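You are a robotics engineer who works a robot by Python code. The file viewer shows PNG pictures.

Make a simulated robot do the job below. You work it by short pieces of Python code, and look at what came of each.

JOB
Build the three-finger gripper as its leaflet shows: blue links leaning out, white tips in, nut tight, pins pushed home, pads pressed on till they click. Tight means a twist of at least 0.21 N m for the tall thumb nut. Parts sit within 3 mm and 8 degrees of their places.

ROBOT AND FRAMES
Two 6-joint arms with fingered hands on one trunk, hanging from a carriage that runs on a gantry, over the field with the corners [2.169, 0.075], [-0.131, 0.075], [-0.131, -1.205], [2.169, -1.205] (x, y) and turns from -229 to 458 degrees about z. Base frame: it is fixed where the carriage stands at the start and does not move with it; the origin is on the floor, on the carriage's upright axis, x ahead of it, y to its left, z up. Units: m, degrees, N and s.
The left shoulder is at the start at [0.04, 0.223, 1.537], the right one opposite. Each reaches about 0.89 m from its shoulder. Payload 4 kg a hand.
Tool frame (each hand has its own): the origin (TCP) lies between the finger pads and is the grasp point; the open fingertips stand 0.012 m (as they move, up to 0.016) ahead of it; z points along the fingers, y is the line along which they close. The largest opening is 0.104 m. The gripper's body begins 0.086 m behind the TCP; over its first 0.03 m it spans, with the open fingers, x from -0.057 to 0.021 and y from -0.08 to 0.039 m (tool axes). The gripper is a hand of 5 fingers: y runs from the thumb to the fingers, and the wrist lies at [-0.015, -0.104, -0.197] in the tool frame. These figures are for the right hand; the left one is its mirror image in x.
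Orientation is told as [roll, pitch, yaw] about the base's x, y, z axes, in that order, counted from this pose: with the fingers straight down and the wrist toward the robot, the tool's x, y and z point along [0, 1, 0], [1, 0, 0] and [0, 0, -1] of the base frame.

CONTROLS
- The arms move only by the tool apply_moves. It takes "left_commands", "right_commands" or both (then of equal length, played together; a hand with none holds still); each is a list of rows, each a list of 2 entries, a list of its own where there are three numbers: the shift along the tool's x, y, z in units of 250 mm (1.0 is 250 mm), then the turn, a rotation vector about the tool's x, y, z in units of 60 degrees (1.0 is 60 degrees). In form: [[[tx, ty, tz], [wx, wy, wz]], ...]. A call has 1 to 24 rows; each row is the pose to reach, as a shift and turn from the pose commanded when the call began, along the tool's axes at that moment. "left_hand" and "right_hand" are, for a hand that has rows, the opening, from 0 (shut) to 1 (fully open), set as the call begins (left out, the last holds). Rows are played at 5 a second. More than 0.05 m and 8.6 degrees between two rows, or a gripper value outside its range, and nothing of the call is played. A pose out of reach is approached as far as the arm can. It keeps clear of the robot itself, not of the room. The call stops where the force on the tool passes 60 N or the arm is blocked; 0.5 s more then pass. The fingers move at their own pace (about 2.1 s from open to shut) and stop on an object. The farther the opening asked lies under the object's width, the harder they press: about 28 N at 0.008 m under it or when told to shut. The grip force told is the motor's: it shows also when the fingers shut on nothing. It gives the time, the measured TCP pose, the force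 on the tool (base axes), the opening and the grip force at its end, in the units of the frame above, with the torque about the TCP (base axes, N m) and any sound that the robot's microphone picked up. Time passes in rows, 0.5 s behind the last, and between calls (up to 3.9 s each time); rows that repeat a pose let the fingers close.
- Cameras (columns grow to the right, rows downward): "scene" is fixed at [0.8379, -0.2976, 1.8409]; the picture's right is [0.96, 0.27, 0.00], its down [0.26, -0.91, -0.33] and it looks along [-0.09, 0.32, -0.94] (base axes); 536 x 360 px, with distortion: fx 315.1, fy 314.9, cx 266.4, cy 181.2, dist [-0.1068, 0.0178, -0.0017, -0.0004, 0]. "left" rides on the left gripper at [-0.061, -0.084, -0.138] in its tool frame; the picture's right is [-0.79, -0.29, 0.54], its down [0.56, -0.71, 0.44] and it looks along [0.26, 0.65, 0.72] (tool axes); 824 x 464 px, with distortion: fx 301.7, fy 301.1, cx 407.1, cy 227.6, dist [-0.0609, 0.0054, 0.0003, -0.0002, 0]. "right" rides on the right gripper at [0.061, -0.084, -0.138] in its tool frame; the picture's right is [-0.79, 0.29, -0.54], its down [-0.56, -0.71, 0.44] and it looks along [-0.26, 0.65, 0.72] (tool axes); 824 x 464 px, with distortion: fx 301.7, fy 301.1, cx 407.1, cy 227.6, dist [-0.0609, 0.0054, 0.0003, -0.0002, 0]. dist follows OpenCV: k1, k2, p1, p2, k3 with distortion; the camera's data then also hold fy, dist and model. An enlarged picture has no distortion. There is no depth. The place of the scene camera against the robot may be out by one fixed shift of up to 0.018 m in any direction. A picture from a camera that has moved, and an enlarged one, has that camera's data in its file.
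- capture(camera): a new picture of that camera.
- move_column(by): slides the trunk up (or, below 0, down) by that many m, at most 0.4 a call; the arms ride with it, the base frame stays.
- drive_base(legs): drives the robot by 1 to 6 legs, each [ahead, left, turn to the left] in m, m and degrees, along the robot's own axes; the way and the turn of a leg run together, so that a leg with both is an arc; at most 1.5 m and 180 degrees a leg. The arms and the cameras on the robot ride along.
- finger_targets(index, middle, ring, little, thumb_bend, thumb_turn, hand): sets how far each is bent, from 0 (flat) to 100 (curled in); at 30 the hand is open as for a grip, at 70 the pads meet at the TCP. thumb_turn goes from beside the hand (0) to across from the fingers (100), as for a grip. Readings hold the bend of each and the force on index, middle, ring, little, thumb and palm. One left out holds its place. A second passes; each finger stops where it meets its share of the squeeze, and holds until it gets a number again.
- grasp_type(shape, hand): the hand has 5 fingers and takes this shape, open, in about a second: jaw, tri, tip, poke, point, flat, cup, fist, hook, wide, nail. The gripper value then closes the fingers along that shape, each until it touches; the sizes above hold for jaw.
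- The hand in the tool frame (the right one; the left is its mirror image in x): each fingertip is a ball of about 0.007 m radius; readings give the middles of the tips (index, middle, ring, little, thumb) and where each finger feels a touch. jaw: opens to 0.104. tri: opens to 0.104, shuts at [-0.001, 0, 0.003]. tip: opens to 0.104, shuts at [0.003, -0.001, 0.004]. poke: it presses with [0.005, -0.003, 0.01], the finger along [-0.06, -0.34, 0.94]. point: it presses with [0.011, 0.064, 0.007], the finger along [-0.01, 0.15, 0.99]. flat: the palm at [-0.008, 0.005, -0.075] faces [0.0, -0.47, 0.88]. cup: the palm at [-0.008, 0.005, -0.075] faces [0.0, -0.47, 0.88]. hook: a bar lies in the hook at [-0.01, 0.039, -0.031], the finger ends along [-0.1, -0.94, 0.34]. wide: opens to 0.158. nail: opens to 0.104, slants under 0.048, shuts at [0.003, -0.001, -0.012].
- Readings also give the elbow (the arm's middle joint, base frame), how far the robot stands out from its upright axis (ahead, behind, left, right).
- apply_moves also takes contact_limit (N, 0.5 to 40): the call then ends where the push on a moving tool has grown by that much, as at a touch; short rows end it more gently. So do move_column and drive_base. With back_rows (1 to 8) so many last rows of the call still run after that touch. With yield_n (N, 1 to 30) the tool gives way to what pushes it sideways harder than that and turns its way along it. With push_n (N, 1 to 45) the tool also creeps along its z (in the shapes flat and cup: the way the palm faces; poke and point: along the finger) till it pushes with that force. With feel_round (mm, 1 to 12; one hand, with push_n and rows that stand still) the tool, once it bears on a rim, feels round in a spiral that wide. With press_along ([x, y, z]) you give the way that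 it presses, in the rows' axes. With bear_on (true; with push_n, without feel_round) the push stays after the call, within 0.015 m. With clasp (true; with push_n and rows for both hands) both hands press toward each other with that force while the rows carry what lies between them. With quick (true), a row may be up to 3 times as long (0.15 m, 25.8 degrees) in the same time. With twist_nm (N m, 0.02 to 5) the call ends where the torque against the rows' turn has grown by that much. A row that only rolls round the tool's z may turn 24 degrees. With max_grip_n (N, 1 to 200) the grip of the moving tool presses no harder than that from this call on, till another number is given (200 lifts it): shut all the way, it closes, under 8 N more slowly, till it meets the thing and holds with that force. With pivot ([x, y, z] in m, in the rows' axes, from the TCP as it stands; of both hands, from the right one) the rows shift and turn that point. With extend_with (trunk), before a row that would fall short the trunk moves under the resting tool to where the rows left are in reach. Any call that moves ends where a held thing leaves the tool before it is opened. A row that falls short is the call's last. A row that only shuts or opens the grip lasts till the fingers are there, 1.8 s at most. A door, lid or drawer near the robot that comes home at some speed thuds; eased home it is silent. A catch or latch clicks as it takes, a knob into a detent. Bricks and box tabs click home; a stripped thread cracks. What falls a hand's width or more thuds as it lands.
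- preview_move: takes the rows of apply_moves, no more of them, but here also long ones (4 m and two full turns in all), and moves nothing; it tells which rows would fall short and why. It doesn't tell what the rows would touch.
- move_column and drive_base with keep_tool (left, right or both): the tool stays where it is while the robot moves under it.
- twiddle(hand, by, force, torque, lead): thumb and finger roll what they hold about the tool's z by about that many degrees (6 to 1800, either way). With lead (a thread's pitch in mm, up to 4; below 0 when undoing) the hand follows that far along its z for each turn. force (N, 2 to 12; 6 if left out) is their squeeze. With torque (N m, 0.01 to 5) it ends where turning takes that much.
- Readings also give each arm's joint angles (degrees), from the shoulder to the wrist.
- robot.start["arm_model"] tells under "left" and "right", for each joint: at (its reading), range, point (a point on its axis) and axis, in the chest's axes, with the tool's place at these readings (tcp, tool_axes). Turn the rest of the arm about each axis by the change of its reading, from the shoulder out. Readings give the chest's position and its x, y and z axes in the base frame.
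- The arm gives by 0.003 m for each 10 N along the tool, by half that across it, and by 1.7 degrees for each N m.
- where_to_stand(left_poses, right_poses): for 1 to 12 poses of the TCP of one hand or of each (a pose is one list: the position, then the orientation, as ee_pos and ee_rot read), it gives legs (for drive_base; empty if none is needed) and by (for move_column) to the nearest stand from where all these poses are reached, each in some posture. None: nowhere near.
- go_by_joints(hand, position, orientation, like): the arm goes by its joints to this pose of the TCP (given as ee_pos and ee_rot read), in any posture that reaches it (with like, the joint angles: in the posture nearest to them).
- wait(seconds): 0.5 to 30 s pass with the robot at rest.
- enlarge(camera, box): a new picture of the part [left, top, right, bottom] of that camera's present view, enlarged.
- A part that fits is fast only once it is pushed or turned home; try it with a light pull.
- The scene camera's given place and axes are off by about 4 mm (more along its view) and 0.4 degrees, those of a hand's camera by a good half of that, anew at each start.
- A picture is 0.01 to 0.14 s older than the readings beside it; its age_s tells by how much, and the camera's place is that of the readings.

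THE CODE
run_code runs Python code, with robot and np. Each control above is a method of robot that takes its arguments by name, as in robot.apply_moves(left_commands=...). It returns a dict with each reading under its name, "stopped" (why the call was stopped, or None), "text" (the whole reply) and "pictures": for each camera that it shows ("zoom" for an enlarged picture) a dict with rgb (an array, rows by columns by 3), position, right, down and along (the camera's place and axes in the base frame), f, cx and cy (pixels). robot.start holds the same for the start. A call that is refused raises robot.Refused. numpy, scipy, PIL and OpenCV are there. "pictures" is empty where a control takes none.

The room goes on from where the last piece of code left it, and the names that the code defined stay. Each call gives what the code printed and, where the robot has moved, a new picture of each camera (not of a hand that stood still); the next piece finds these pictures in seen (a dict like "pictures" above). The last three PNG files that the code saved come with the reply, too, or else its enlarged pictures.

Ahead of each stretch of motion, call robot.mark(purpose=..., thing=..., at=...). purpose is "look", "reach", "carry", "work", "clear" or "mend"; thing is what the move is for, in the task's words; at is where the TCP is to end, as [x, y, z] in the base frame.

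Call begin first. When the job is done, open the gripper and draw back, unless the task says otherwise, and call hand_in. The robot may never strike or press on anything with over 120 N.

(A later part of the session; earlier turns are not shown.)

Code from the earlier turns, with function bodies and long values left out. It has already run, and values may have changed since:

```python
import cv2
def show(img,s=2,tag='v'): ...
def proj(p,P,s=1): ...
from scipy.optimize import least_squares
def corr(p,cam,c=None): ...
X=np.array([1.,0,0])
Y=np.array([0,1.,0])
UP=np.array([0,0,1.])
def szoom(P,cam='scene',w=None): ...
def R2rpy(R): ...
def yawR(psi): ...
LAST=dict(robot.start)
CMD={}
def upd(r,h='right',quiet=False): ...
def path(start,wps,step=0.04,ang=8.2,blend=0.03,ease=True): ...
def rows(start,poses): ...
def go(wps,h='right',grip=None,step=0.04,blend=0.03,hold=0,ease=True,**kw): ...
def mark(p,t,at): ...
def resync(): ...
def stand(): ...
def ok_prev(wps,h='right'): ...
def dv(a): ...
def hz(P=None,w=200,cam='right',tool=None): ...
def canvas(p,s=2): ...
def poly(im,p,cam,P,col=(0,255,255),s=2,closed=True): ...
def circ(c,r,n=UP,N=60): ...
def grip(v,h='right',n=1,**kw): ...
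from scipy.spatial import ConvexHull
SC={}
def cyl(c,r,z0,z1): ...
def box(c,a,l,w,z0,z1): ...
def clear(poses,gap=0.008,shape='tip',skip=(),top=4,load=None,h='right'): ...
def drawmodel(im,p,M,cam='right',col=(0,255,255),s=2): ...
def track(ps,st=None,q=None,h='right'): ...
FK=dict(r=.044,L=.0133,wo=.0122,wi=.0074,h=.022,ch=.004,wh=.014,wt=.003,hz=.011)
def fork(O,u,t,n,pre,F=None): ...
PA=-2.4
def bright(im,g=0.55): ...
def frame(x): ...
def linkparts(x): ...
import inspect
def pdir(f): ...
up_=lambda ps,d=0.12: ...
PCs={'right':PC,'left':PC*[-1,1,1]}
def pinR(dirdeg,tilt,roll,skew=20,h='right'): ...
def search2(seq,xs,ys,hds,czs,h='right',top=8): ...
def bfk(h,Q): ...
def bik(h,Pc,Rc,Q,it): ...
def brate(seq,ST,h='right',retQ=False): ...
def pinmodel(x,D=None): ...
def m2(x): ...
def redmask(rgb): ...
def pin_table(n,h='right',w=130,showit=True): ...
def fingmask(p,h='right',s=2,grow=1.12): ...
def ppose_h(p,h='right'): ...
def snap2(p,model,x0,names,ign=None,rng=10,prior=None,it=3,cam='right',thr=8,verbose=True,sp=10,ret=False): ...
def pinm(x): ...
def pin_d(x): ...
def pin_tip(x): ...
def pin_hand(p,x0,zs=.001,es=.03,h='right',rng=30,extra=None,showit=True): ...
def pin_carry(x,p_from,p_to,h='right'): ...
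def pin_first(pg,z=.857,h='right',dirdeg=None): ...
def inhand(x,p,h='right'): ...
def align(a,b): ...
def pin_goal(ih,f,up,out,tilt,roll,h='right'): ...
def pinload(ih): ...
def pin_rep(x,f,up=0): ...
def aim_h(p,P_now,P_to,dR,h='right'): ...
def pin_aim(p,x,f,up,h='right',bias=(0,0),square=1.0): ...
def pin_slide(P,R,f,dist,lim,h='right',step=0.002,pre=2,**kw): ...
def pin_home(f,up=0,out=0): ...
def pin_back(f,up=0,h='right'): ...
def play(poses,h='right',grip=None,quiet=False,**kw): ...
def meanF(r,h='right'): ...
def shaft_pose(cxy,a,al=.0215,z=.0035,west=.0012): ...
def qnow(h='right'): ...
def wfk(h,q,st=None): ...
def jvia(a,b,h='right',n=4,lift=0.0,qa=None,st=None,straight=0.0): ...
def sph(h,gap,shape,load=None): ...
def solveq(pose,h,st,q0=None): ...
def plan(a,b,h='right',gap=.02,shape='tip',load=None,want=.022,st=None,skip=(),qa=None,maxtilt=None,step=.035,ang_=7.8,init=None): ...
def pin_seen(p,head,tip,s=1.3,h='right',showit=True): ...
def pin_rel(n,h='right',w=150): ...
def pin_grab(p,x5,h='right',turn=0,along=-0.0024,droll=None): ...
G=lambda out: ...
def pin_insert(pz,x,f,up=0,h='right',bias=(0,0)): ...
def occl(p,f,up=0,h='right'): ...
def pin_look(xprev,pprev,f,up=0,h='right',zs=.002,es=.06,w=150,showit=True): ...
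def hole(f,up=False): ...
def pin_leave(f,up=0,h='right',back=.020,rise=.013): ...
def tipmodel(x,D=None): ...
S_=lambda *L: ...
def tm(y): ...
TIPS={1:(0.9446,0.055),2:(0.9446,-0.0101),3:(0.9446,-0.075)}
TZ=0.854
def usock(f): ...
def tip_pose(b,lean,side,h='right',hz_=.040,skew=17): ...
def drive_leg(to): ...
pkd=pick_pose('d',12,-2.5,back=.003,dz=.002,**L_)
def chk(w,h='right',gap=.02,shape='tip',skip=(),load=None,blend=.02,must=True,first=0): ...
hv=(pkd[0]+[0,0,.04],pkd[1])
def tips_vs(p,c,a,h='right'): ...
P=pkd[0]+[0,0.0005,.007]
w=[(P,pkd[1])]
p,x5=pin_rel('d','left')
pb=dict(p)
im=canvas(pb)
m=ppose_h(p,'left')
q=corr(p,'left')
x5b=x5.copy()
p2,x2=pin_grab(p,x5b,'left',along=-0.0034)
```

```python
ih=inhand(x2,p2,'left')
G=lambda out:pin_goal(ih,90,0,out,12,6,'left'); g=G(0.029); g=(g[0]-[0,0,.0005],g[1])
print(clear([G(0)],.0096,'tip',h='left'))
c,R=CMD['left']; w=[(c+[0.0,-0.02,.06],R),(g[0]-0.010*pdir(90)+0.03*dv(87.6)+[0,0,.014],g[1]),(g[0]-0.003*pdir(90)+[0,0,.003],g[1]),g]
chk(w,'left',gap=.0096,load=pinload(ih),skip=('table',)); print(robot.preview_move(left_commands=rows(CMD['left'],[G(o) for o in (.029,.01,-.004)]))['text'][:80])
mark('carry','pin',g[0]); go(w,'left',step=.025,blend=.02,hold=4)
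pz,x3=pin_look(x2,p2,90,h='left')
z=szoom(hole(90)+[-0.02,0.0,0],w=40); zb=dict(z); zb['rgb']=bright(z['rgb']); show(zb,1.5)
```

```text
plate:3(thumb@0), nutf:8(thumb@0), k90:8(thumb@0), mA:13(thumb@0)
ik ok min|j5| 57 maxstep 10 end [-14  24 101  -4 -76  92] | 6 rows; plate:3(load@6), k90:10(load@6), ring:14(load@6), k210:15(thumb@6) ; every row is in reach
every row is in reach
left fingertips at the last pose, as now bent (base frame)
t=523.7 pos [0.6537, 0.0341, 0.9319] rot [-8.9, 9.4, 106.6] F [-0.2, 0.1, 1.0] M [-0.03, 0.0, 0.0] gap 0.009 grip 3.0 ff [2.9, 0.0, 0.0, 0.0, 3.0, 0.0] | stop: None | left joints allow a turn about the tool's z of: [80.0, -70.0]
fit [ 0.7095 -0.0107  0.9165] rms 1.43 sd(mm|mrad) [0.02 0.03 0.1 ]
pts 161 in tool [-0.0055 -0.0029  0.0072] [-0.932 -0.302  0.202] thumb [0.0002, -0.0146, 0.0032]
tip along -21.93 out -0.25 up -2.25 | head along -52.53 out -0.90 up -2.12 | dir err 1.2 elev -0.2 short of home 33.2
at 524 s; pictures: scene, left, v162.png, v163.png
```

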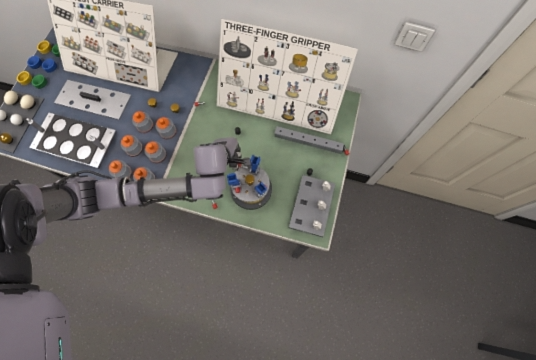

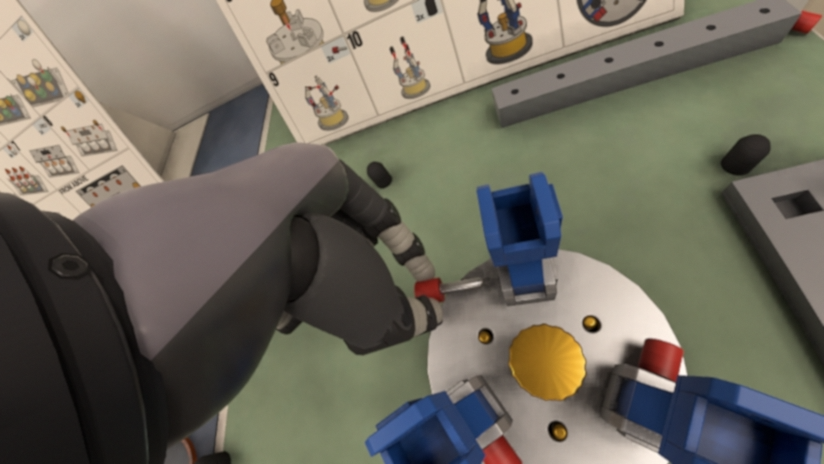

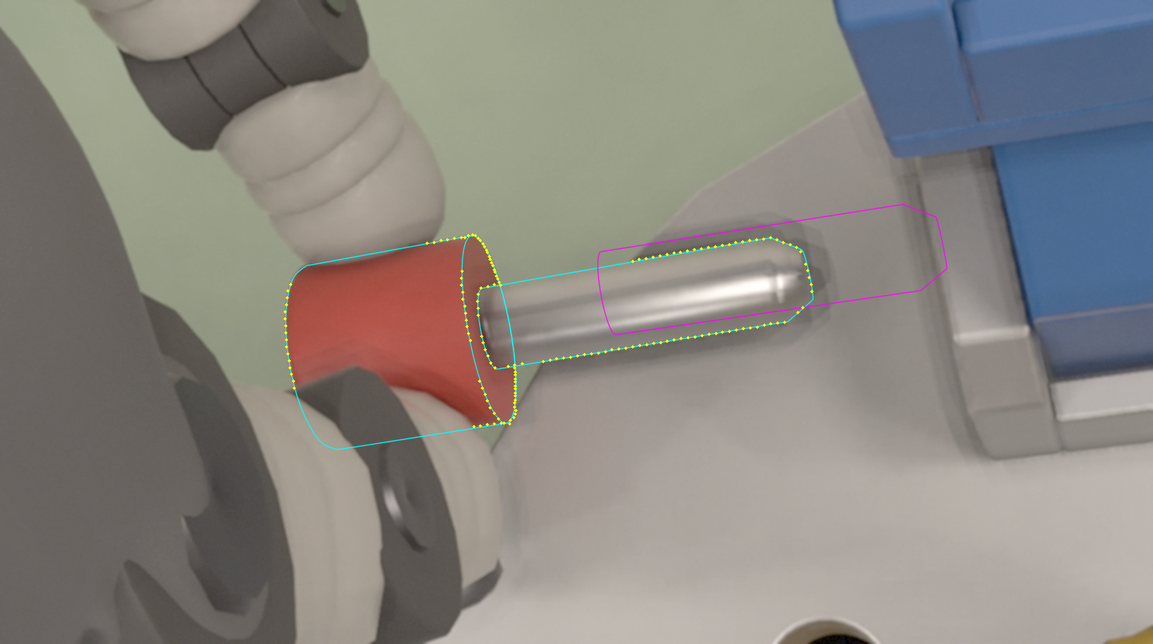

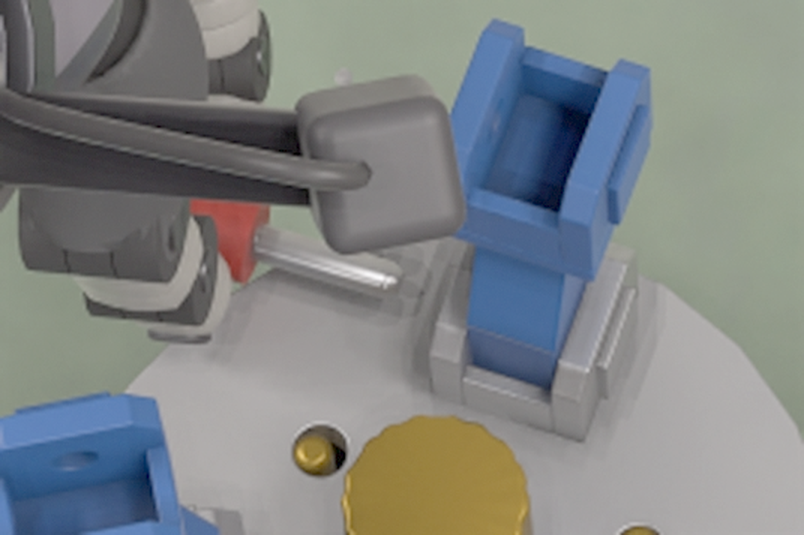

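```python
P,R=pin_aim(pz,x3,90,0,'left',bias=(0,0.0003)); d=pdir(90)
play([(P+d*k,R) for k in (.001,.003,.005,.0065,.007,.007,.007,.007)],'left')
pz4,x4=pin_look(x3,pz,90,h='left')
```

```text
t=525.4 pos [0.6627, 0.0361, 0.9326] rot [-8.9, 9.5, 105.6] F [-0.2, 0.0, -0.5] M [-0.01, 0.0, 0.01] gap 0.008 grip 3.4 ff [2.8, 0.0, 0.0, 0.0, 2.7, 0.0] | stop: None | left joints allow a turn about the tool's z of: [80.0, -70.0]
fit [ 0.7106 -0.011   0.9171] rms 1.29 sd(mm|mrad) [0.02 0.03 0.09]
pts 157 in tool [-0.0056 -0.0025  0.0073] [-0.931 -0.304  0.203] thumb [-0.0005, -0.0126, 0.003]
tip along -13.78 out 1.62 up -0.52 | head along -44.38 out 1.61 up -0.27 | dir err 0.0 elev -0.5 short of home 25.1
at 525 s; pictures: scene, left, v164.png
```

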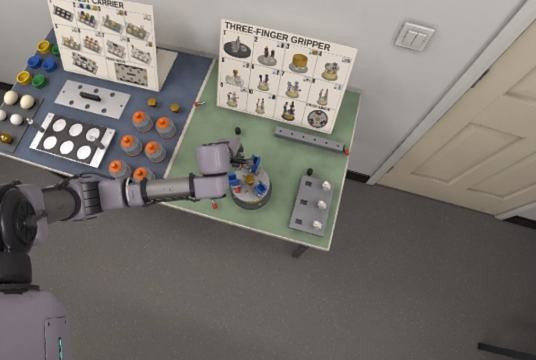

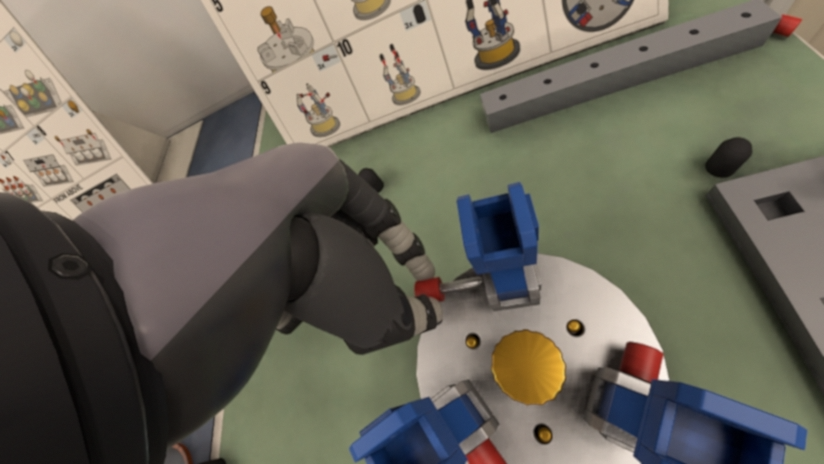

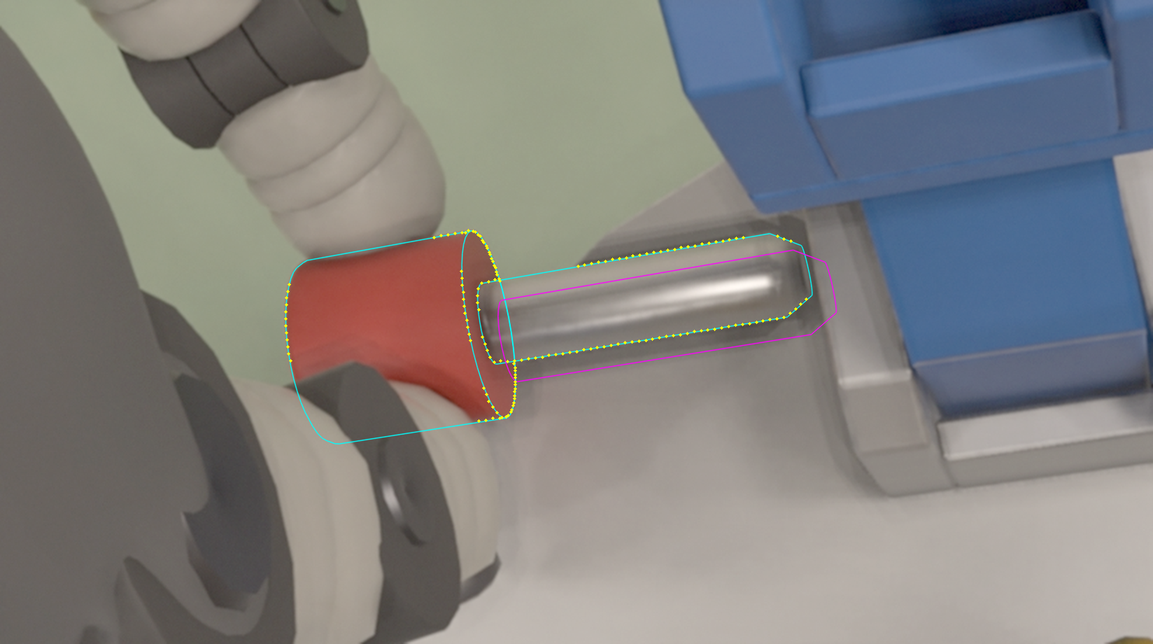

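```python
def pin_insert(pz,x,f,up=0,h='right',bias=(0,0)):
    short=-(x[:3]-hole(f,up))@pdir(f)-0.0193; P,R=pin_aim(pz,x,f,up,h,bias,square=.7); mark('work','pin',P+pdir(f)*short)
    r=pin_slide(P,R,f,short-0.013,2.2,h,step=.002,pre=3)
    if r['stopped']: return False
    P,R=CMD[h]; r=pin_slide(P,R,f,0.018,4.0,h,step=.002,pre=0); return True
ok=pin_insert(pz4,x4,90,0,'left',bias=(0,0.0002))
if ok: pin_back(90,0,'left')
else: pz5,x5=pin_look(x4,pz4,90,h='left')
```

```text
t=527.8 pos [0.6745, 0.034, 0.9331] rot [-9.4, 9.4, 105.1] F [0.2, -0.4, 0.8] M [0.03, 0.0, -0.01] gap 0.008 grip 3.1 ff [3.0, 0.0, 0.0, 0.1, 2.9, 0.1] | stop: None | left joints allow a turn about the tool's z of: [220.0, -70.0]
moved 11.9 F along 0.2 out -0.4 up 0.8
t=530.1 pos [0.6887, 0.0337, 0.9336] rot [-9.2, 9.5, 105.1] F [-3.4, -0.8, 0.1] M [0.0, 0.02, 0.0] gap 0.0078 grip 5.7 ff [3.5, 0.0, 0.1, 0.0, 4.3, 0.1] | stop: None | left joints allow a turn about the tool's z of: [220.0, -70.0]
moved 14.2 F along -3.4 out -0.9 up 0.1
fit [ 0.7105 -0.0104  0.9164] rms 1.39 sd(mm|mrad) [0.02 0.03 0.1 ]
at 530 s; pictures: scene, left, v165.png
```

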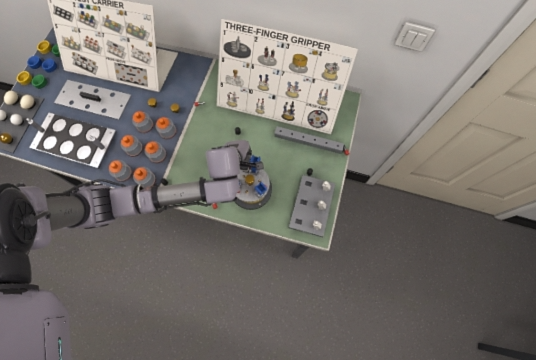

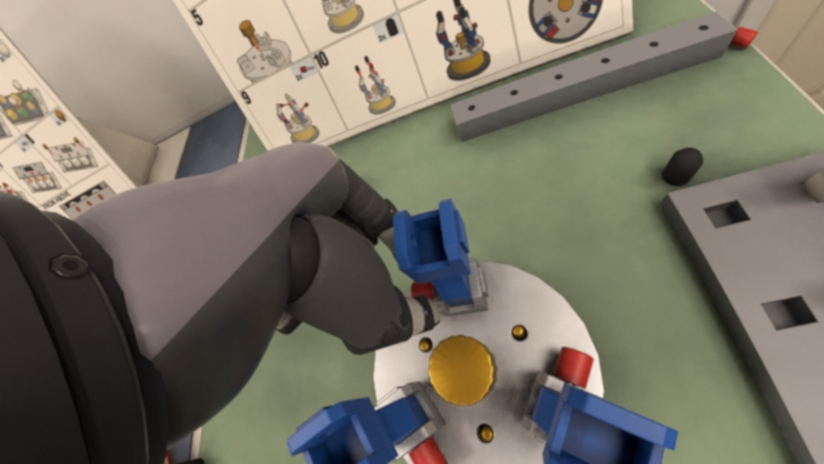

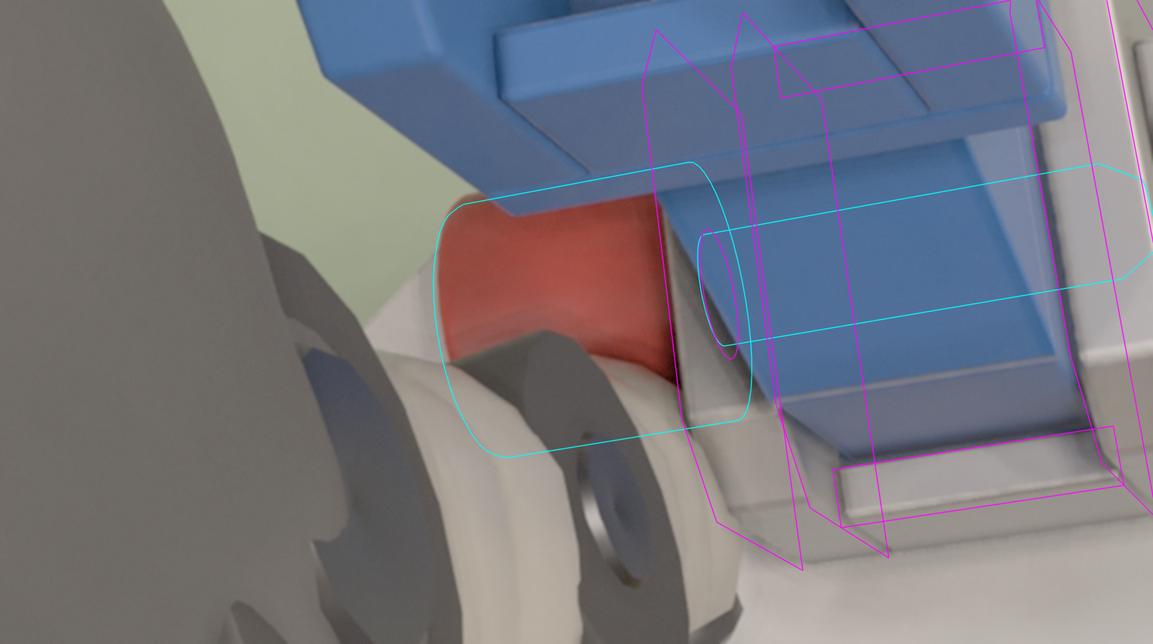

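```python
pin_leave(90,0,'left')
JL={}
for t in (1,2,3):
    for side in (1,-1): pk=tip_pose(np.r_[TIPS[t],TZ],180,side,'left'); JL[f'T{t}{side:+d}']=('left',[up_(pk,.06),pk])
for f,side in ((90,1),(90,-1),(330,1),(210,1),(210,-1)): pl=tip_pose(usock(f),f+PA+180,side,'left'); JL[f'P{f}{side:+d}']=('left',[up_(pl,.035),pl])
HD=np.array([-5,5,12,20,27.4,35,42,50])
for x_,y_,cz in ((0.55,-0.55,1.475),(0.55,-0.55,1.42),(0.65,-0.6,1.475)):
    ST=np.array([(x_,y_,hd,cz) for hd in HD]); print(x_,y_,cz,' '*4,' '.join(f'{int(h_):3d}' for h_ in HD))
    for k,(h,s_) in JL.items():
        r=brate(s_,ST,h); print(f'{k:>18}',' '.join(f'{int(v):3d}' if v>0 else '  .' for v in r))
```

```text
t=531.6 pos [0.6896, 0.0343, 0.9332] rot [-9.3, 9.6, 105.0] F [-3.1, -0.1, 0.1] M [-0.03, -0.04, -0.09] gap 0.0252 grip 0.0 ff [0.0, 0.0, 0.0, 0.1, 3.9, 0.0] | stop: None | left joints allow a turn about the tool's z of: [220.0, -70.0]
t=532.8 pos [0.6711, 0.0354, 0.9467] rot [-9.4, 9.5, 105.0] F [0.0, 0.1, 0.0] M [0.0, 0.05, -0.01] gap 0.0227 grip 0.1 ff [0.0, 0.1, 0.0, 0.0, 0.1, 0.1] | stop: None | left joints allow a turn about the tool's z of: [80.0, -60.0]
fit [ 0.7109 -0.0116  0.9179] rms 1.4 sd(mm|mrad) [0.02 0.03 0.11]
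0.55 -0.55 1.475       -5   5  12  20  27  35  42  50
              T1+1  24  26  19   5   .   .   .   .
              T1-1   .   .   .   .   .   .   .   .
              T2+1  17  20  13   5   .   .   .   .
              T2-1  20   .   .   .   .   .   .   .
              T3+1  12  13   6   .   .   .   .   .
              T3-1  20  26  19   .   .   .   .   .
             P90+1   .   .   .   .   .   .   .   .
             P90-1   .   .   .   .  17  33  25  13
            P330+1   .   .  15  21  11   1   .   .
            P210+1   .   .   .   .   7  26  11   2
            P210-1   .   .   .   .   .   2   .   .
0.55 -0.55 1.42       -5   5  12  20  27  35  42  50
              T1+1  16  18  20  12   4   .   .   .
              T1-1   1   .   .   .   .   .   .   .
              T2+1   8  12  14   5   .   .   .   .
              T2-1  10  21  14   .   .   .   .   .
              T3+1   3   9   6   .   .   .   .   .
              T3-1   8  24  15  10  10   .   .   .
             P90+1   .   .   .   .   .   .   .   .
             P90-1   .   .   .   .   .  26  28  13
            P330+1   .   .   .  13  12   0   .   .
            P210+1   .   .   .   .   .  24   8   .
            P210-1   .   .   .   .   .   .   .   .
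0.65 -0.6 1.475       -5   5  12  20  27  35  42  50
              T1+1  20  29  29  20  13   0   .   .
              T1-1   .   .   .   .   .   .   .   .
              T2+1  25  22  23  15   8   0   .   .
              T2-1   7  22   5   .   .   .   .   .
              T3+1  16  17  16   8   1   .   .   .
              T3-1   1  21  24  15  12   .   .   .
             P90+1   .   .   .   .   .   .   .   .
             P90-1   .   .   .   .   .   7  30  31
            P330+1   .   .   .   .  19  24  13   1
            P210+1   .   .   .   .   .   7  21   6
            P210-1   .   .   .   .   .   2   7   1
at 533 s; pictures: scene, left, v166.png
```

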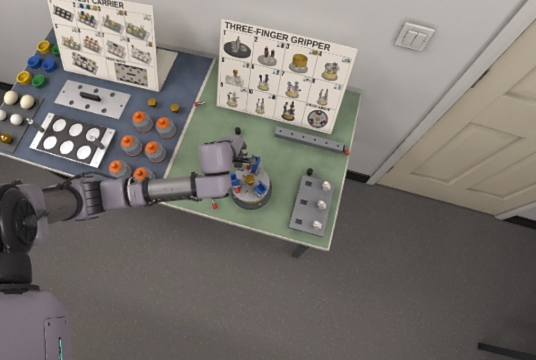

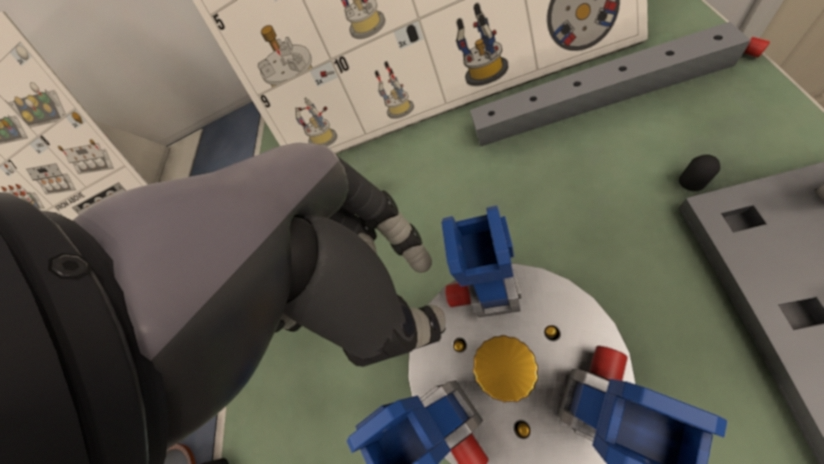

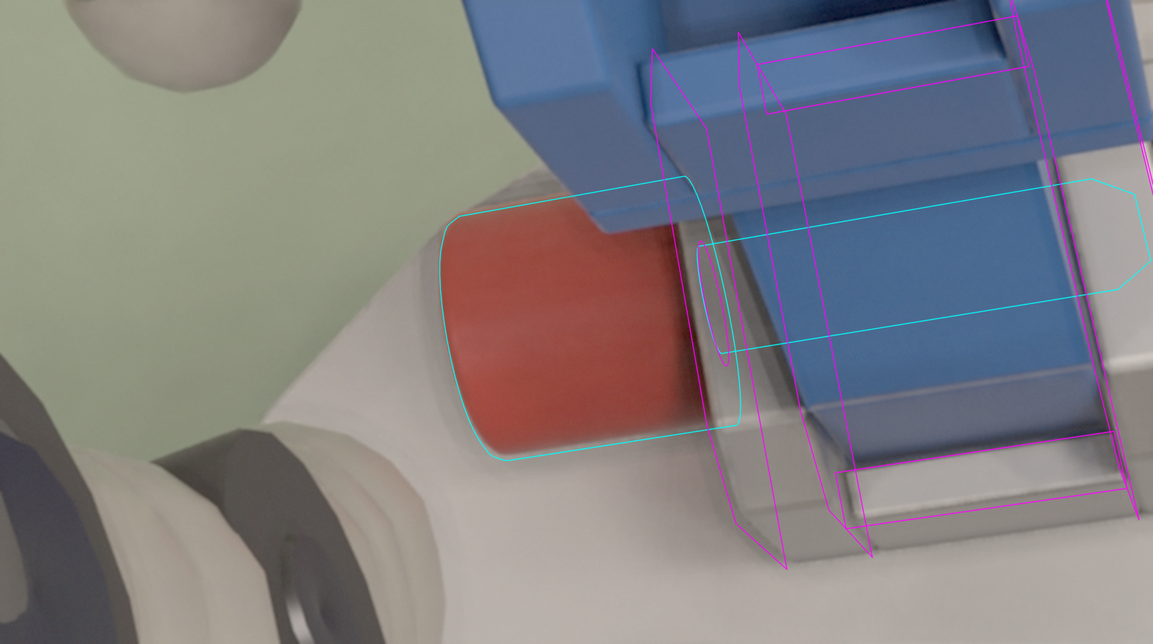

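```python
def tip_pose(b,lean,side,h='left',hz_=.040,skew=17,tilt=0,roll=0):
    """side=+1: fingers on the tip's clockwise flat; tilt>0: hand leans to its index (camera) side"""
    c=np.array(b,float)+[0,0,hz_]+(hz_-.025)/.024*.010*dv(lean); line=lean-90*side; idx=line+(90 if h=='right' else -90)
    R=pinR(idx,-tilt,roll,skew,h); return c-R@(PCs[h]+[0,-.0003,.001]),R
def add_tip(n,b,lean):
    f=np.r_[b[:2],0]; z=b[2]; SC[n]=[box(f,lean,.02,.014,z,z+.025),box(f+.0025*dv(lean),lean,.024,.014,z+.025,z+.037),box(f+.0075*dv(lean),lean,.022,.014,z+.037,z+.049),cyl(f[:2]+.01*dv(lean)[:2],.005,z+.049,z+.061)]
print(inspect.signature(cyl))
for t in (1,2,3): add_tip(f'tip{t}',np.r_[TIPS[t],TZ],180)
pl0=robot.capture(camera='left')['pictures']['left']; m=ppose_h(pl0,'left'); tiles=[]
for side in (1,-1):
  for tilt in (0,12,24):
    P_,R_=tip_pose(np.zeros(3),0,side,tilt=tilt); M=tipmodel(np.zeros(4)); M={k:m[0]+(v-P_)@R_@m[1].T for k,v in M.items()}
    fk_=fork(np.array([0,0,-.024]),X,-Y,UP,'k'); F_={k:m[0]+(v-P_)@R_@m[1].T for k,v in fk_.items()}
    im=canvas(pl0); drawmodel(im,pl0,M,cam='left'); drawmodel(im,pl0,F_,cam='left',col=(255,0,255)); tiles.append(im[480:760,760:1040])
show(np.vstack([np.hstack(tiles[:3]),np.hstack(tiles[3:])]),1.6)
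```

```text
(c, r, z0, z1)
at 533 s; pictures: v167.png
```

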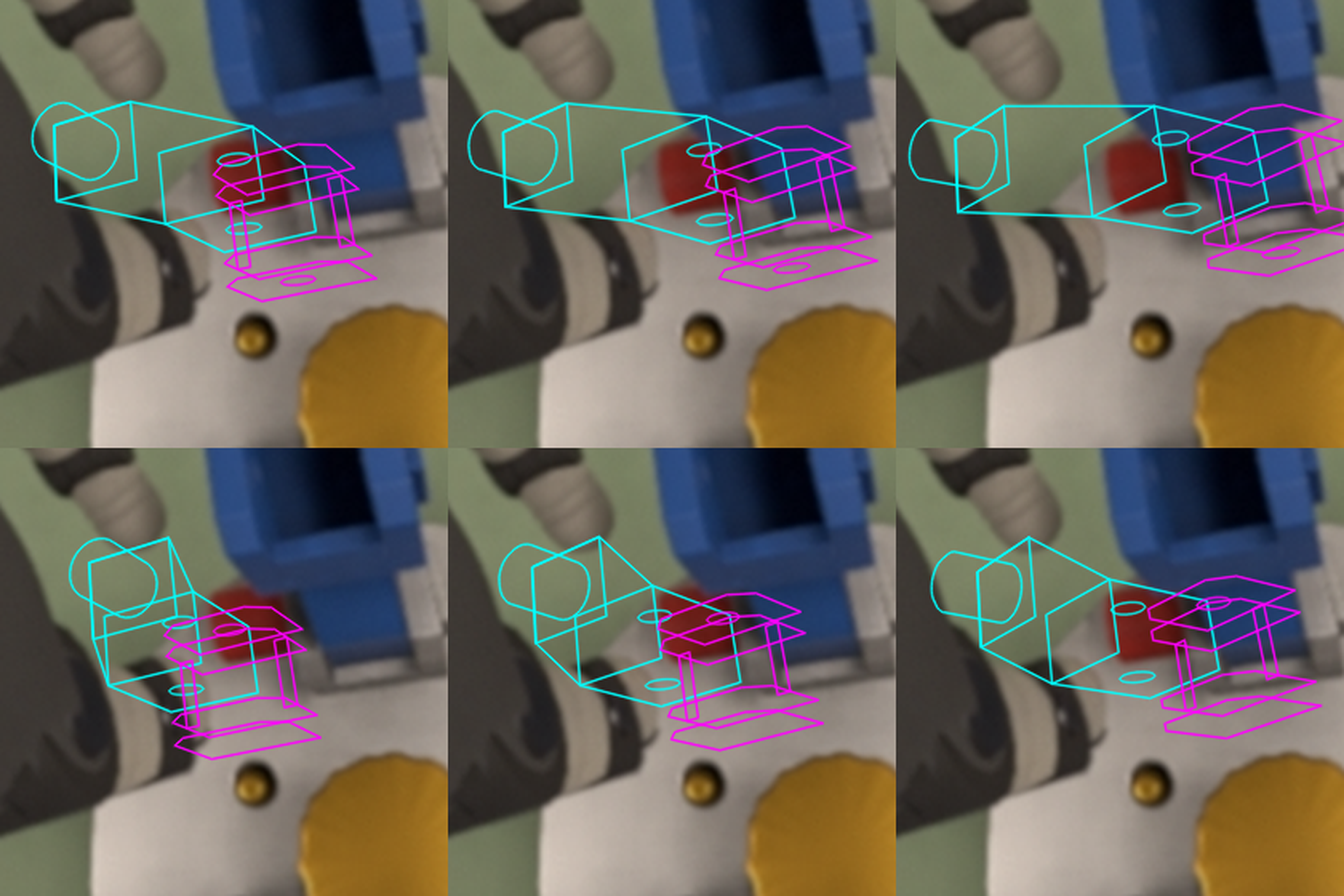

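```python
st1=(0.5496,-0.5492,14,stand()[3])
pk=tip_pose(np.r_[TIPS[1],TZ],180,1); pl=tip_pose(usock(330),330+PA+180,1)
print(brate([up_(pk,.035),pk,up_(pk,.05),up_(pl,.05),pl],[st1],'left'), clear([pk],.026,'tip',skip=('tip1',),h='left'),'|',clear([pl],.026,'tip',h='left'))
c,R=CMD['left']; w=[(c+[-0.006,0.004,.04],R),(c+[0.0,0.015,.085],yawR(112))]
chk(w,'left',gap=.023)
mark('reach','white tip',pk[0]); go(w,'left',step=.03,blend=.02)
upd(robot.drive_base(legs=[[0,0,14-stand()[2]]]),'left'); resync(); print(stand())
w=plan(CMD['left'],up_(pk,.04),'left',gap=.026); chk(w,'left',gap=.026)
go(w,'left',blend=.02,grip=0.26)
p=hz(P=np.r_[TIPS[1],.885],w=150,cam='left'); pb=dict(p); im=canvas(pb); drawmodel(im,p,tipmodel([*TIPS[1],TZ,np.pi]),cam='left'); show(im,.8)
```

```text
[14.2608] tip2:21(thumb@0), rack:21(index@0), table:37(index@0), pad2:48(index@0) | k330:12(thumb@0), k90:47(index@0), k210:51(thumb@0), nutf:54(index@0)
ik ok min|j5| 81 maxstep 9 end [  -3   21  107  -17 -101   83] | 4 rows; k210:9(thumb@0), L90:11(thumb@0), plate:16(thumb@0), nutf:17(thumb@0) ; every row is in reach
t=534.9 pos [0.6711, 0.0498, 1.0314] rot [-0.2, 0.1, 112.1] F [-0.6, 0.4, -0.5] M [0.03, -0.03, -0.06] gap 0.0228 grip 0.0 ff [0.0, 0.0, 0.0, 0.0, 0.1, 0.0] | stop: None | left joints allow a turn about the tool's z of: [100.0, -20.0]
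t=536.3 pos [0.8052, 0.0067, 1.0306] rot [-0.1, 0.1, 98.8] F [0.7, 0.3, -0.6] M [0.01, 0.01, 0.0] gap 0.0228 grip 0.1 ff [0.0, 0.0, 0.0, 0.0, 0.1, 0.0] | stop: None | 
(0.5516, -0.5486, 14.2, 1.4746)
plan: clear 25 mm, length 0.17, min|j5| 79, z 0.938..1.031
ik ok min|j5| 79 maxstep 13 end [ 26  12  53 -27 -79  93] | 6 rows; tip1:18(thumb@6), tip2:38(thumb@6), k330:50(thumb@0), rack:61(index@6) ; every row is in reach
t=538.0 pos [0.9358, 0.0529, 0.9378] rot [-0.1, 0.3, 107.0] F [0.3, 0.3, 0.2] M [-0.03, 0.0, 0.0] gap 0.028 grip 0.1 ff [0.1, 0.0, 0.0, 0.0, 0.1, 0.1] | stop: None | left joints allow a turn about the tool's z of: [150.0, -30.0]
at 538 s; pictures: scene, right, left, v168.png
```

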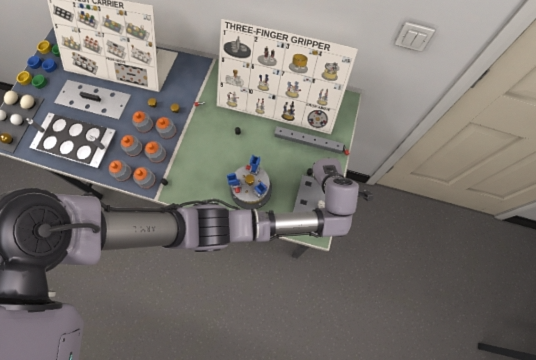

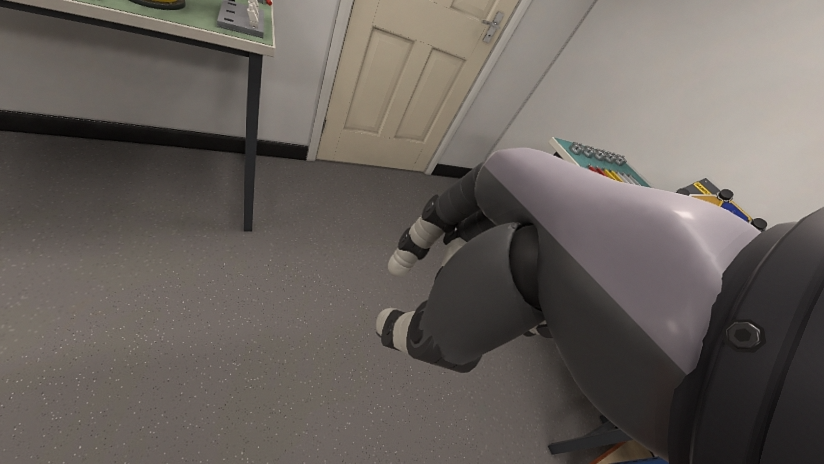

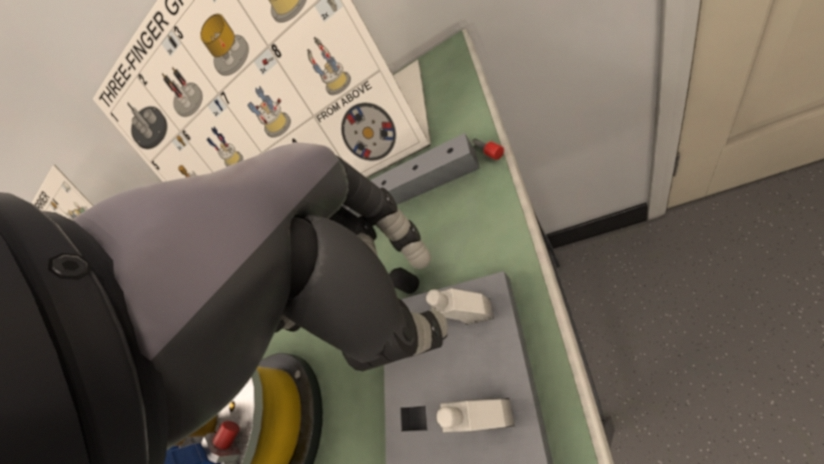

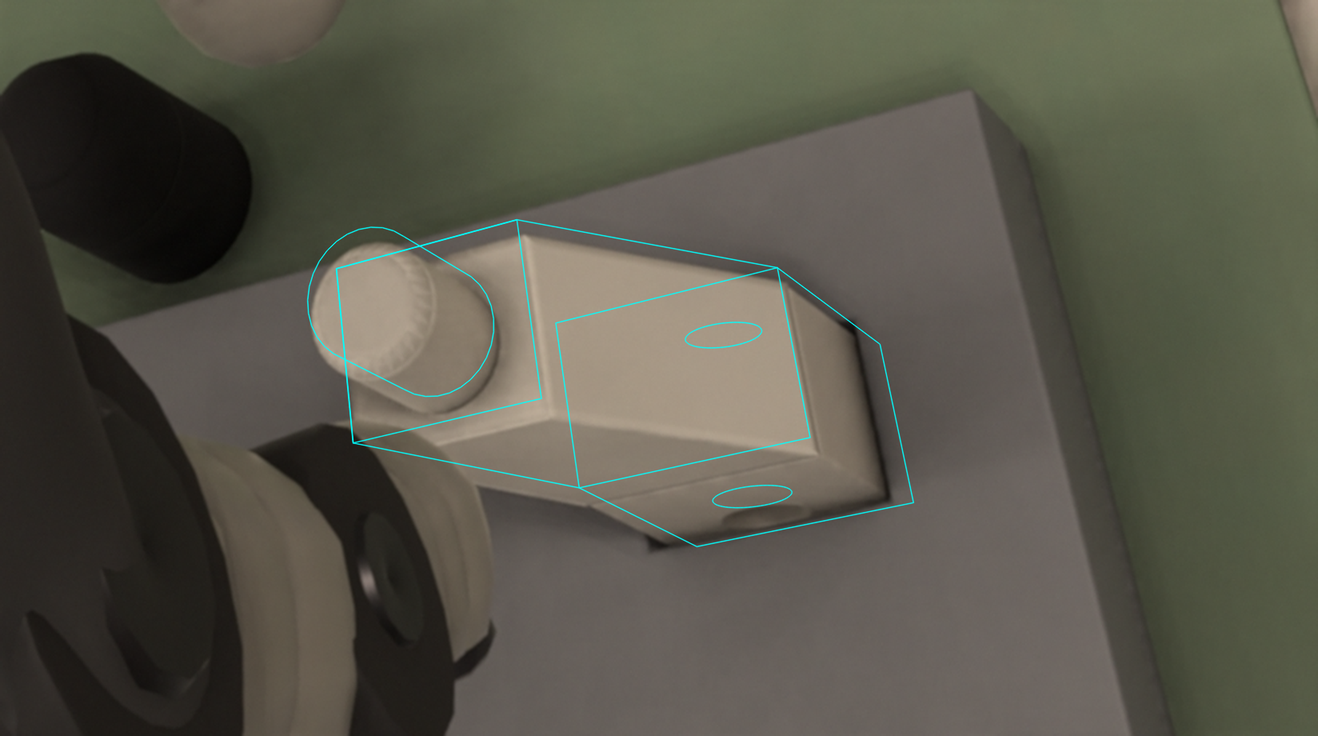

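```python
class Rigid:
    def __init__(s,parts,crease=12):
        s.parts=[np.array(v,float) for v in parts]; s.eq=[ConvexHull(v).equations for v in s.parts]; s.E=[]
        for k,v in enumerate(s.parts):
            Hh=ConvexHull(v)
            for i,(sx,nb) in enumerate(zip(Hh.simplices,Hh.neighbors)):
                for j_,n_ in enumerate(nb):
                    if n_<i: continue
                    n1,n2=Hh.equations[i,:3],Hh.equations[n_,:3]; a_=np.degrees(np.arccos(np.clip(n1@n2,-1,1)))
                    if a_<1: continue
                    e=[sx[t] for t in range(3) if t!=j_]; s.E.append((v[e[0]],v[e[1]],n1,n2,a_>crease,k))
    def hidden(s,cam,P,margin=.0004):
        """cam, P in the object's frame"""
        D=cam-P; D/=np.linalg.norm(D,axis=1)[:,None]; P=P+D*margin; out=np.zeros(len(P),bool)
        for eq in s.eq:
            den=D@eq[:,:3].T; num=-(P@eq[:,:3].T+eq[:,3]+.0001)
            with np.errstate(divide='ignore',invalid='ignore'): t=num/den
            lo=np.where(den<0,t,-np.inf).max(1); hi=np.where(den>0,t,np.inf).min(1); out|=(np.maximum(lo,0)<hi)
        return out
    def samples(s,cam,sp=.0008):
        P=[];T_=[]
        for a,b,n1,n2,cr,k in s.E:
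            v=cam-a; f1,f2=n1@v>0,n2@v>0
            if not((f1!=f2) or (f1 and f2 and cr)): continue
            L=np.linalg.norm(b-a); n=max(1,int(L/sp))
            for f in (np.arange(n)+.5)/n: P.append(a+(b-a)*f); T_.append((b-a)/L)
        P=np.array(P); T_=np.array(T_); ok=~s.hidden(cam,P); return P[ok],T_[ok]
def bx(a,b,c): return [[i,j,k] for i in a for j in b for k in c]
def cylv(c,rs,n=36): return [[c[0]+r*np.cos(t),c[1]+r*np.sin(t),z] for z,r in rs for t in np.arange(n)*2*np.pi/n]
mm=lambda L:np.array(L,float)/1000
TIPR=Rigid([mm(bx((-10,10),(-7,7),(0,25))),mm(bx((-10,10),(-7,7),(25,))+bx((2,18),(-7,7),(49,))),mm(cylv((10,0),((49,5),(60,5),(61,4))))])
def cheek(o,y0,y1,z0): return mm([[o+a,y_,z0+c] for y_ in (y0,y1) for a,c in ((-13.2,0),(13.2,0),(13.2,17.6),(8.8,22),(-8.8,22),(-13.2,17.6))])
def forkparts(o,z0): return [cheek(o,-12.3,-7.4,z0),cheek(o,7.4,12.3,z0),mm(bx((o-13.2,o-10.4),(-7.4,7.4),(z0,z0+11))),mm(bx((o+10.4,o+13.2),(-7.4,7.4),(z0,z0+11))),mm(bx((o-7,o+7),(12.3,14.3),(z0+4,z0+18)))]
LINKR=Rigid([mm(bx((-10,10),(-7,7),(0,25))),mm(bx((-10,10),(-7,7),(25,))+bx((-2,18),(-7,7),(48,))),mm(bx((-5.2,21.2),(-12.3,12.3),(48,52)))]+forkparts(8,52)); FORKR=Rigid(forkparts(0,0))
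print(FK)
def fr6(x): return frame(x if len(x)>4 else [*x,0,0])
def visible(Rg,x,q,occ=(),ign=None,zmin=None):
    b,F=fr6(x); cam=np.array(q['position']); P,T_=Rg.samples((cam-b)@F); W=b+P@F.T; ok=np.ones(len(P),bool)
    for R2_,x2_ in occ: b2,F2=fr6(x2_); ok&=~R2_.hidden((cam-b2)@F2,(W-b2)@F2,-.0003)
    if zmin is not None: ok&=W[:,2]>zmin
    uv=proj(q,W,2); Hh,Wd=q['rgb'].shape[:2]; ok&=(uv[:,0]>30)&(uv[:,0]<2*Wd-30)&(uv[:,1]>30)&(uv[:,1]<2*Hh-30)
    if ign is not None: ok[ok]&=~ign[uv[ok,1].astype(int),uv[ok,0].astype(int)]
    return P[ok],T_[ok]
def edgefit(p,Rg,x0,sig,cam='right',occ=(),ign=None,zmin=None,rng=24,it=6,thr=4,verbose=True):
    """sig: prior spread of x,y,z (m), yaw, tilts (rad)"""
    q=corr(p,cam); g=cv2.GaussianBlur(canvas(p).astype(np.float32),(0,0),1.8); x0=np.array(x0,float); x=x0.copy(); sig=np.array(sig,float)
    for i in range(it):
        P,T_=visible(Rg,x,q,occ,ign,zmin); b,F=fr6(x); uv=proj(q,b+P@F.T,2); tg=proj(q,b+(P+T_*1e-4)@F.T,2)-uv; tg/=np.linalg.norm(tg,axis=1)[:,None]+1e-9; n=np.c_[tg[:,1],-tg[:,0]]
        R_=max(4,rng/1.55**i); tt=np.arange(-R_-1,R_+1.1,.5); S_=(uv[:,None]+tt[None,:,None]*n[:,None]).astype(np.float32)
        v=cv2.remap(g,S_[...,0],S_[...,1],cv2.INTER_LINEAR); gr=np.linalg.norm(v[:,4:]-v[:,:-4],axis=2); sc_=np.sqrt(gr)*np.exp(-(tt[2:-2]/R_)**2*.6); j=sc_.argmax(1); gm=gr[np.arange(len(j)),j]
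        ok=(gm>thr)&(j>0)&(j<gr.shape[1]-1); tgt=S_[np.arange(len(j)),j+2][ok]; Pk,nk=P[ok],n[ok]; kk=q['f']*2/np.linalg.norm(b-q['position'])*.0002
        def res(y):
            xx=x0+y*sig; b,F=fr6(xx); return np.r_[((proj(q,b+Pk@F.T,2)-tgt)*nk).sum(1)/kk/2.5,y]
        s_=least_squares(res,(x-x0)/sig,loss='cauchy',f_scale=max(.5,R_/kk/2.5/3)); x=x0+s_.x*sig
    r=s_.fun[:len(Pk)]*2.5*.2; good=(np.abs(r)<.25).sum()
    if verbose: print('edgefit',x.round(4),'good %d/%d'%(good,len(P)),'sd',(np.sqrt(np.diag(np.linalg.pinv(s_.jac.T@s_.jac)))*sig*1000).round(1))
    return x,good/len(P)
def drawrigid(im,p,Rg,x,cam='right',occ=(),ign=None,col=(0,255,255),zmin=None):
    q=corr(p,cam); P,_=visible(Rg,x,q,occ,ign,zmin); b,F=fr6(x)
    for u in proj(q,b+P@F.T,2): cv2.circle(im,(int(round(u[0])),int(round(u[1]))),2,col,-1)
def tip_rack(t,h='left',w=150):
    p=hz(P=np.r_[TIPS[t],.885],w=w,cam=h); ig=fingmask(p,h,grow=1.25)
    x,gd=edgefit(p,TIPR,[*TIPS[t],TZ,np.pi,0,0],[.002,.002,.001,.01,.01,.01],h,ign=ig,zmin=.867,rng=34,it=7)
    im=canvas(p); drawrigid(im,p,TIPR,x,h,ign=ig,zmin=.867); show(im,.7); return p,x
p,xt=tip_rack(1)
```

```text
{'r': 0.042, 'L': 0.0132, 'wo': 0.0123, 'wi': 0.0074, 'h': 0.022, 'ch': 0.0044, 'wh': 0.011, 'wt': 0.003, 'hz': 0.011}
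edgefit [ 0.945   0.0531  0.8562  3.1413  0.0182 -0.0073] good 322/352 sd [0.2 0.2 0.8 4.7 5.9 4.3]
at 538 s; pictures: v169.png
```

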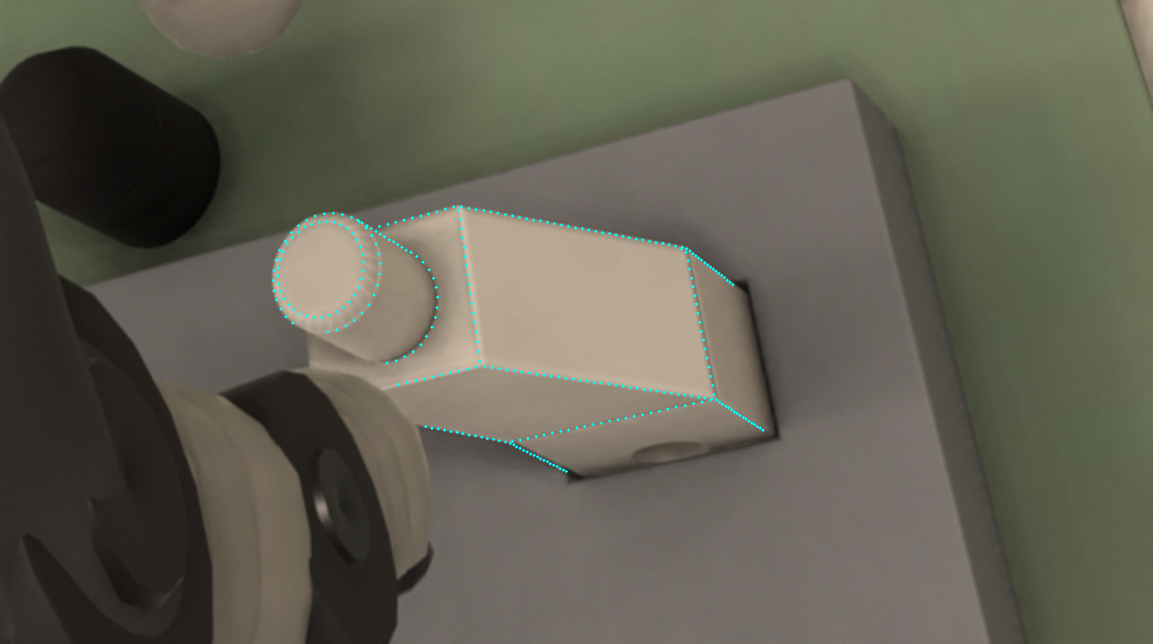

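```python
def tip_grab(t,p,xt,side,h='left',tilt=0):
    b=np.r_[xt[:2],.8545]+(np.r_[xt[4:6],0]*.04); P_,R_=tip_pose(b,180,side,h,tilt=tilt); idx=dv(180-90*side+(90 if h=='right' else -90)); P_=P_-.0013*idx
    P=CMD[h][0]+(P_-ppose_h(p,h)[0])+[0,0,xt[2]-.8545]; mark('reach','white tip',P)
    go([(P+[0,0,.028],R_),(P,R_)],h,step=.012,blend=.004); grip(0.0,h,n=4,max_grip_n=12); print(LAST.get(h+'_touch'),LAST[h+'_fingertips'])
    pg=hz(w=150,tool=[-0.008,-0.002,0.024],cam=h); ig=fingmask(pg,h,grow=1.25); m=ppose_h(pg,h)
    x0=np.r_[m[0]+(b-P_),np.pi,0,0]; x0[2]=xt[2]
    x,gd=edgefit(pg,TIPR,x0,[.002,.002,.001,.03,.03,.03],h,ign=ig,zmin=.867,rng=34,it=7); im=canvas(pg); drawrigid(im,pg,TIPR,x,h,ign=ig,zmin=.867); show(im,.7)
    return pg,x
pg,xg=tip_grab(1,p,xt,1)
```

```text
t=540.0 pos [0.9338, 0.0552, 0.8989] rot [-0.3, 0.3, 107.0] F [0.4, 0.3, 0.3] M [0.01, 0.02, 0.02] gap 0.028 grip 0.2 ff [0.1, 0.0, 0.0, 0.1, 0.0, 0.0] | stop: None | left joints allow a turn about the tool's z of: [130.0, -20.0]
t=541.9 pos [0.934, 0.0554, 0.899] rot [-0.3, 0.3, 107.1] F [-0.3, 0.2, 0.0] M [0.03, 0.01, 0.02] gap 0.0108 grip 12.2 ff [10.6, 0.1, 0.0, 0.0, 10.5, 0.1] | stop: None | left joints allow a turn about the tool's z of: [130.0, -20.0]
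[[-0.0043, 0.0067, 0.0033], None, None, None, [-0.001, -0.0055, 0.0012]] [[-0.0061, 0.0113, 0.0041], [0.0096, -0.004, -0.0549], [0.0262, -0.006, -0.0641], [0.0419, -0.0091, -0.0683], [0.0008, -0.0112, 0.0019]]
edgefit [ 0.945   0.0552  0.8574  3.0927 -0.006   0.0211] good 210/236 sd [0.2 0.2 0.7 7.1 8.9 6.3]
at 542 s; pictures: scene, left, v170.png
```

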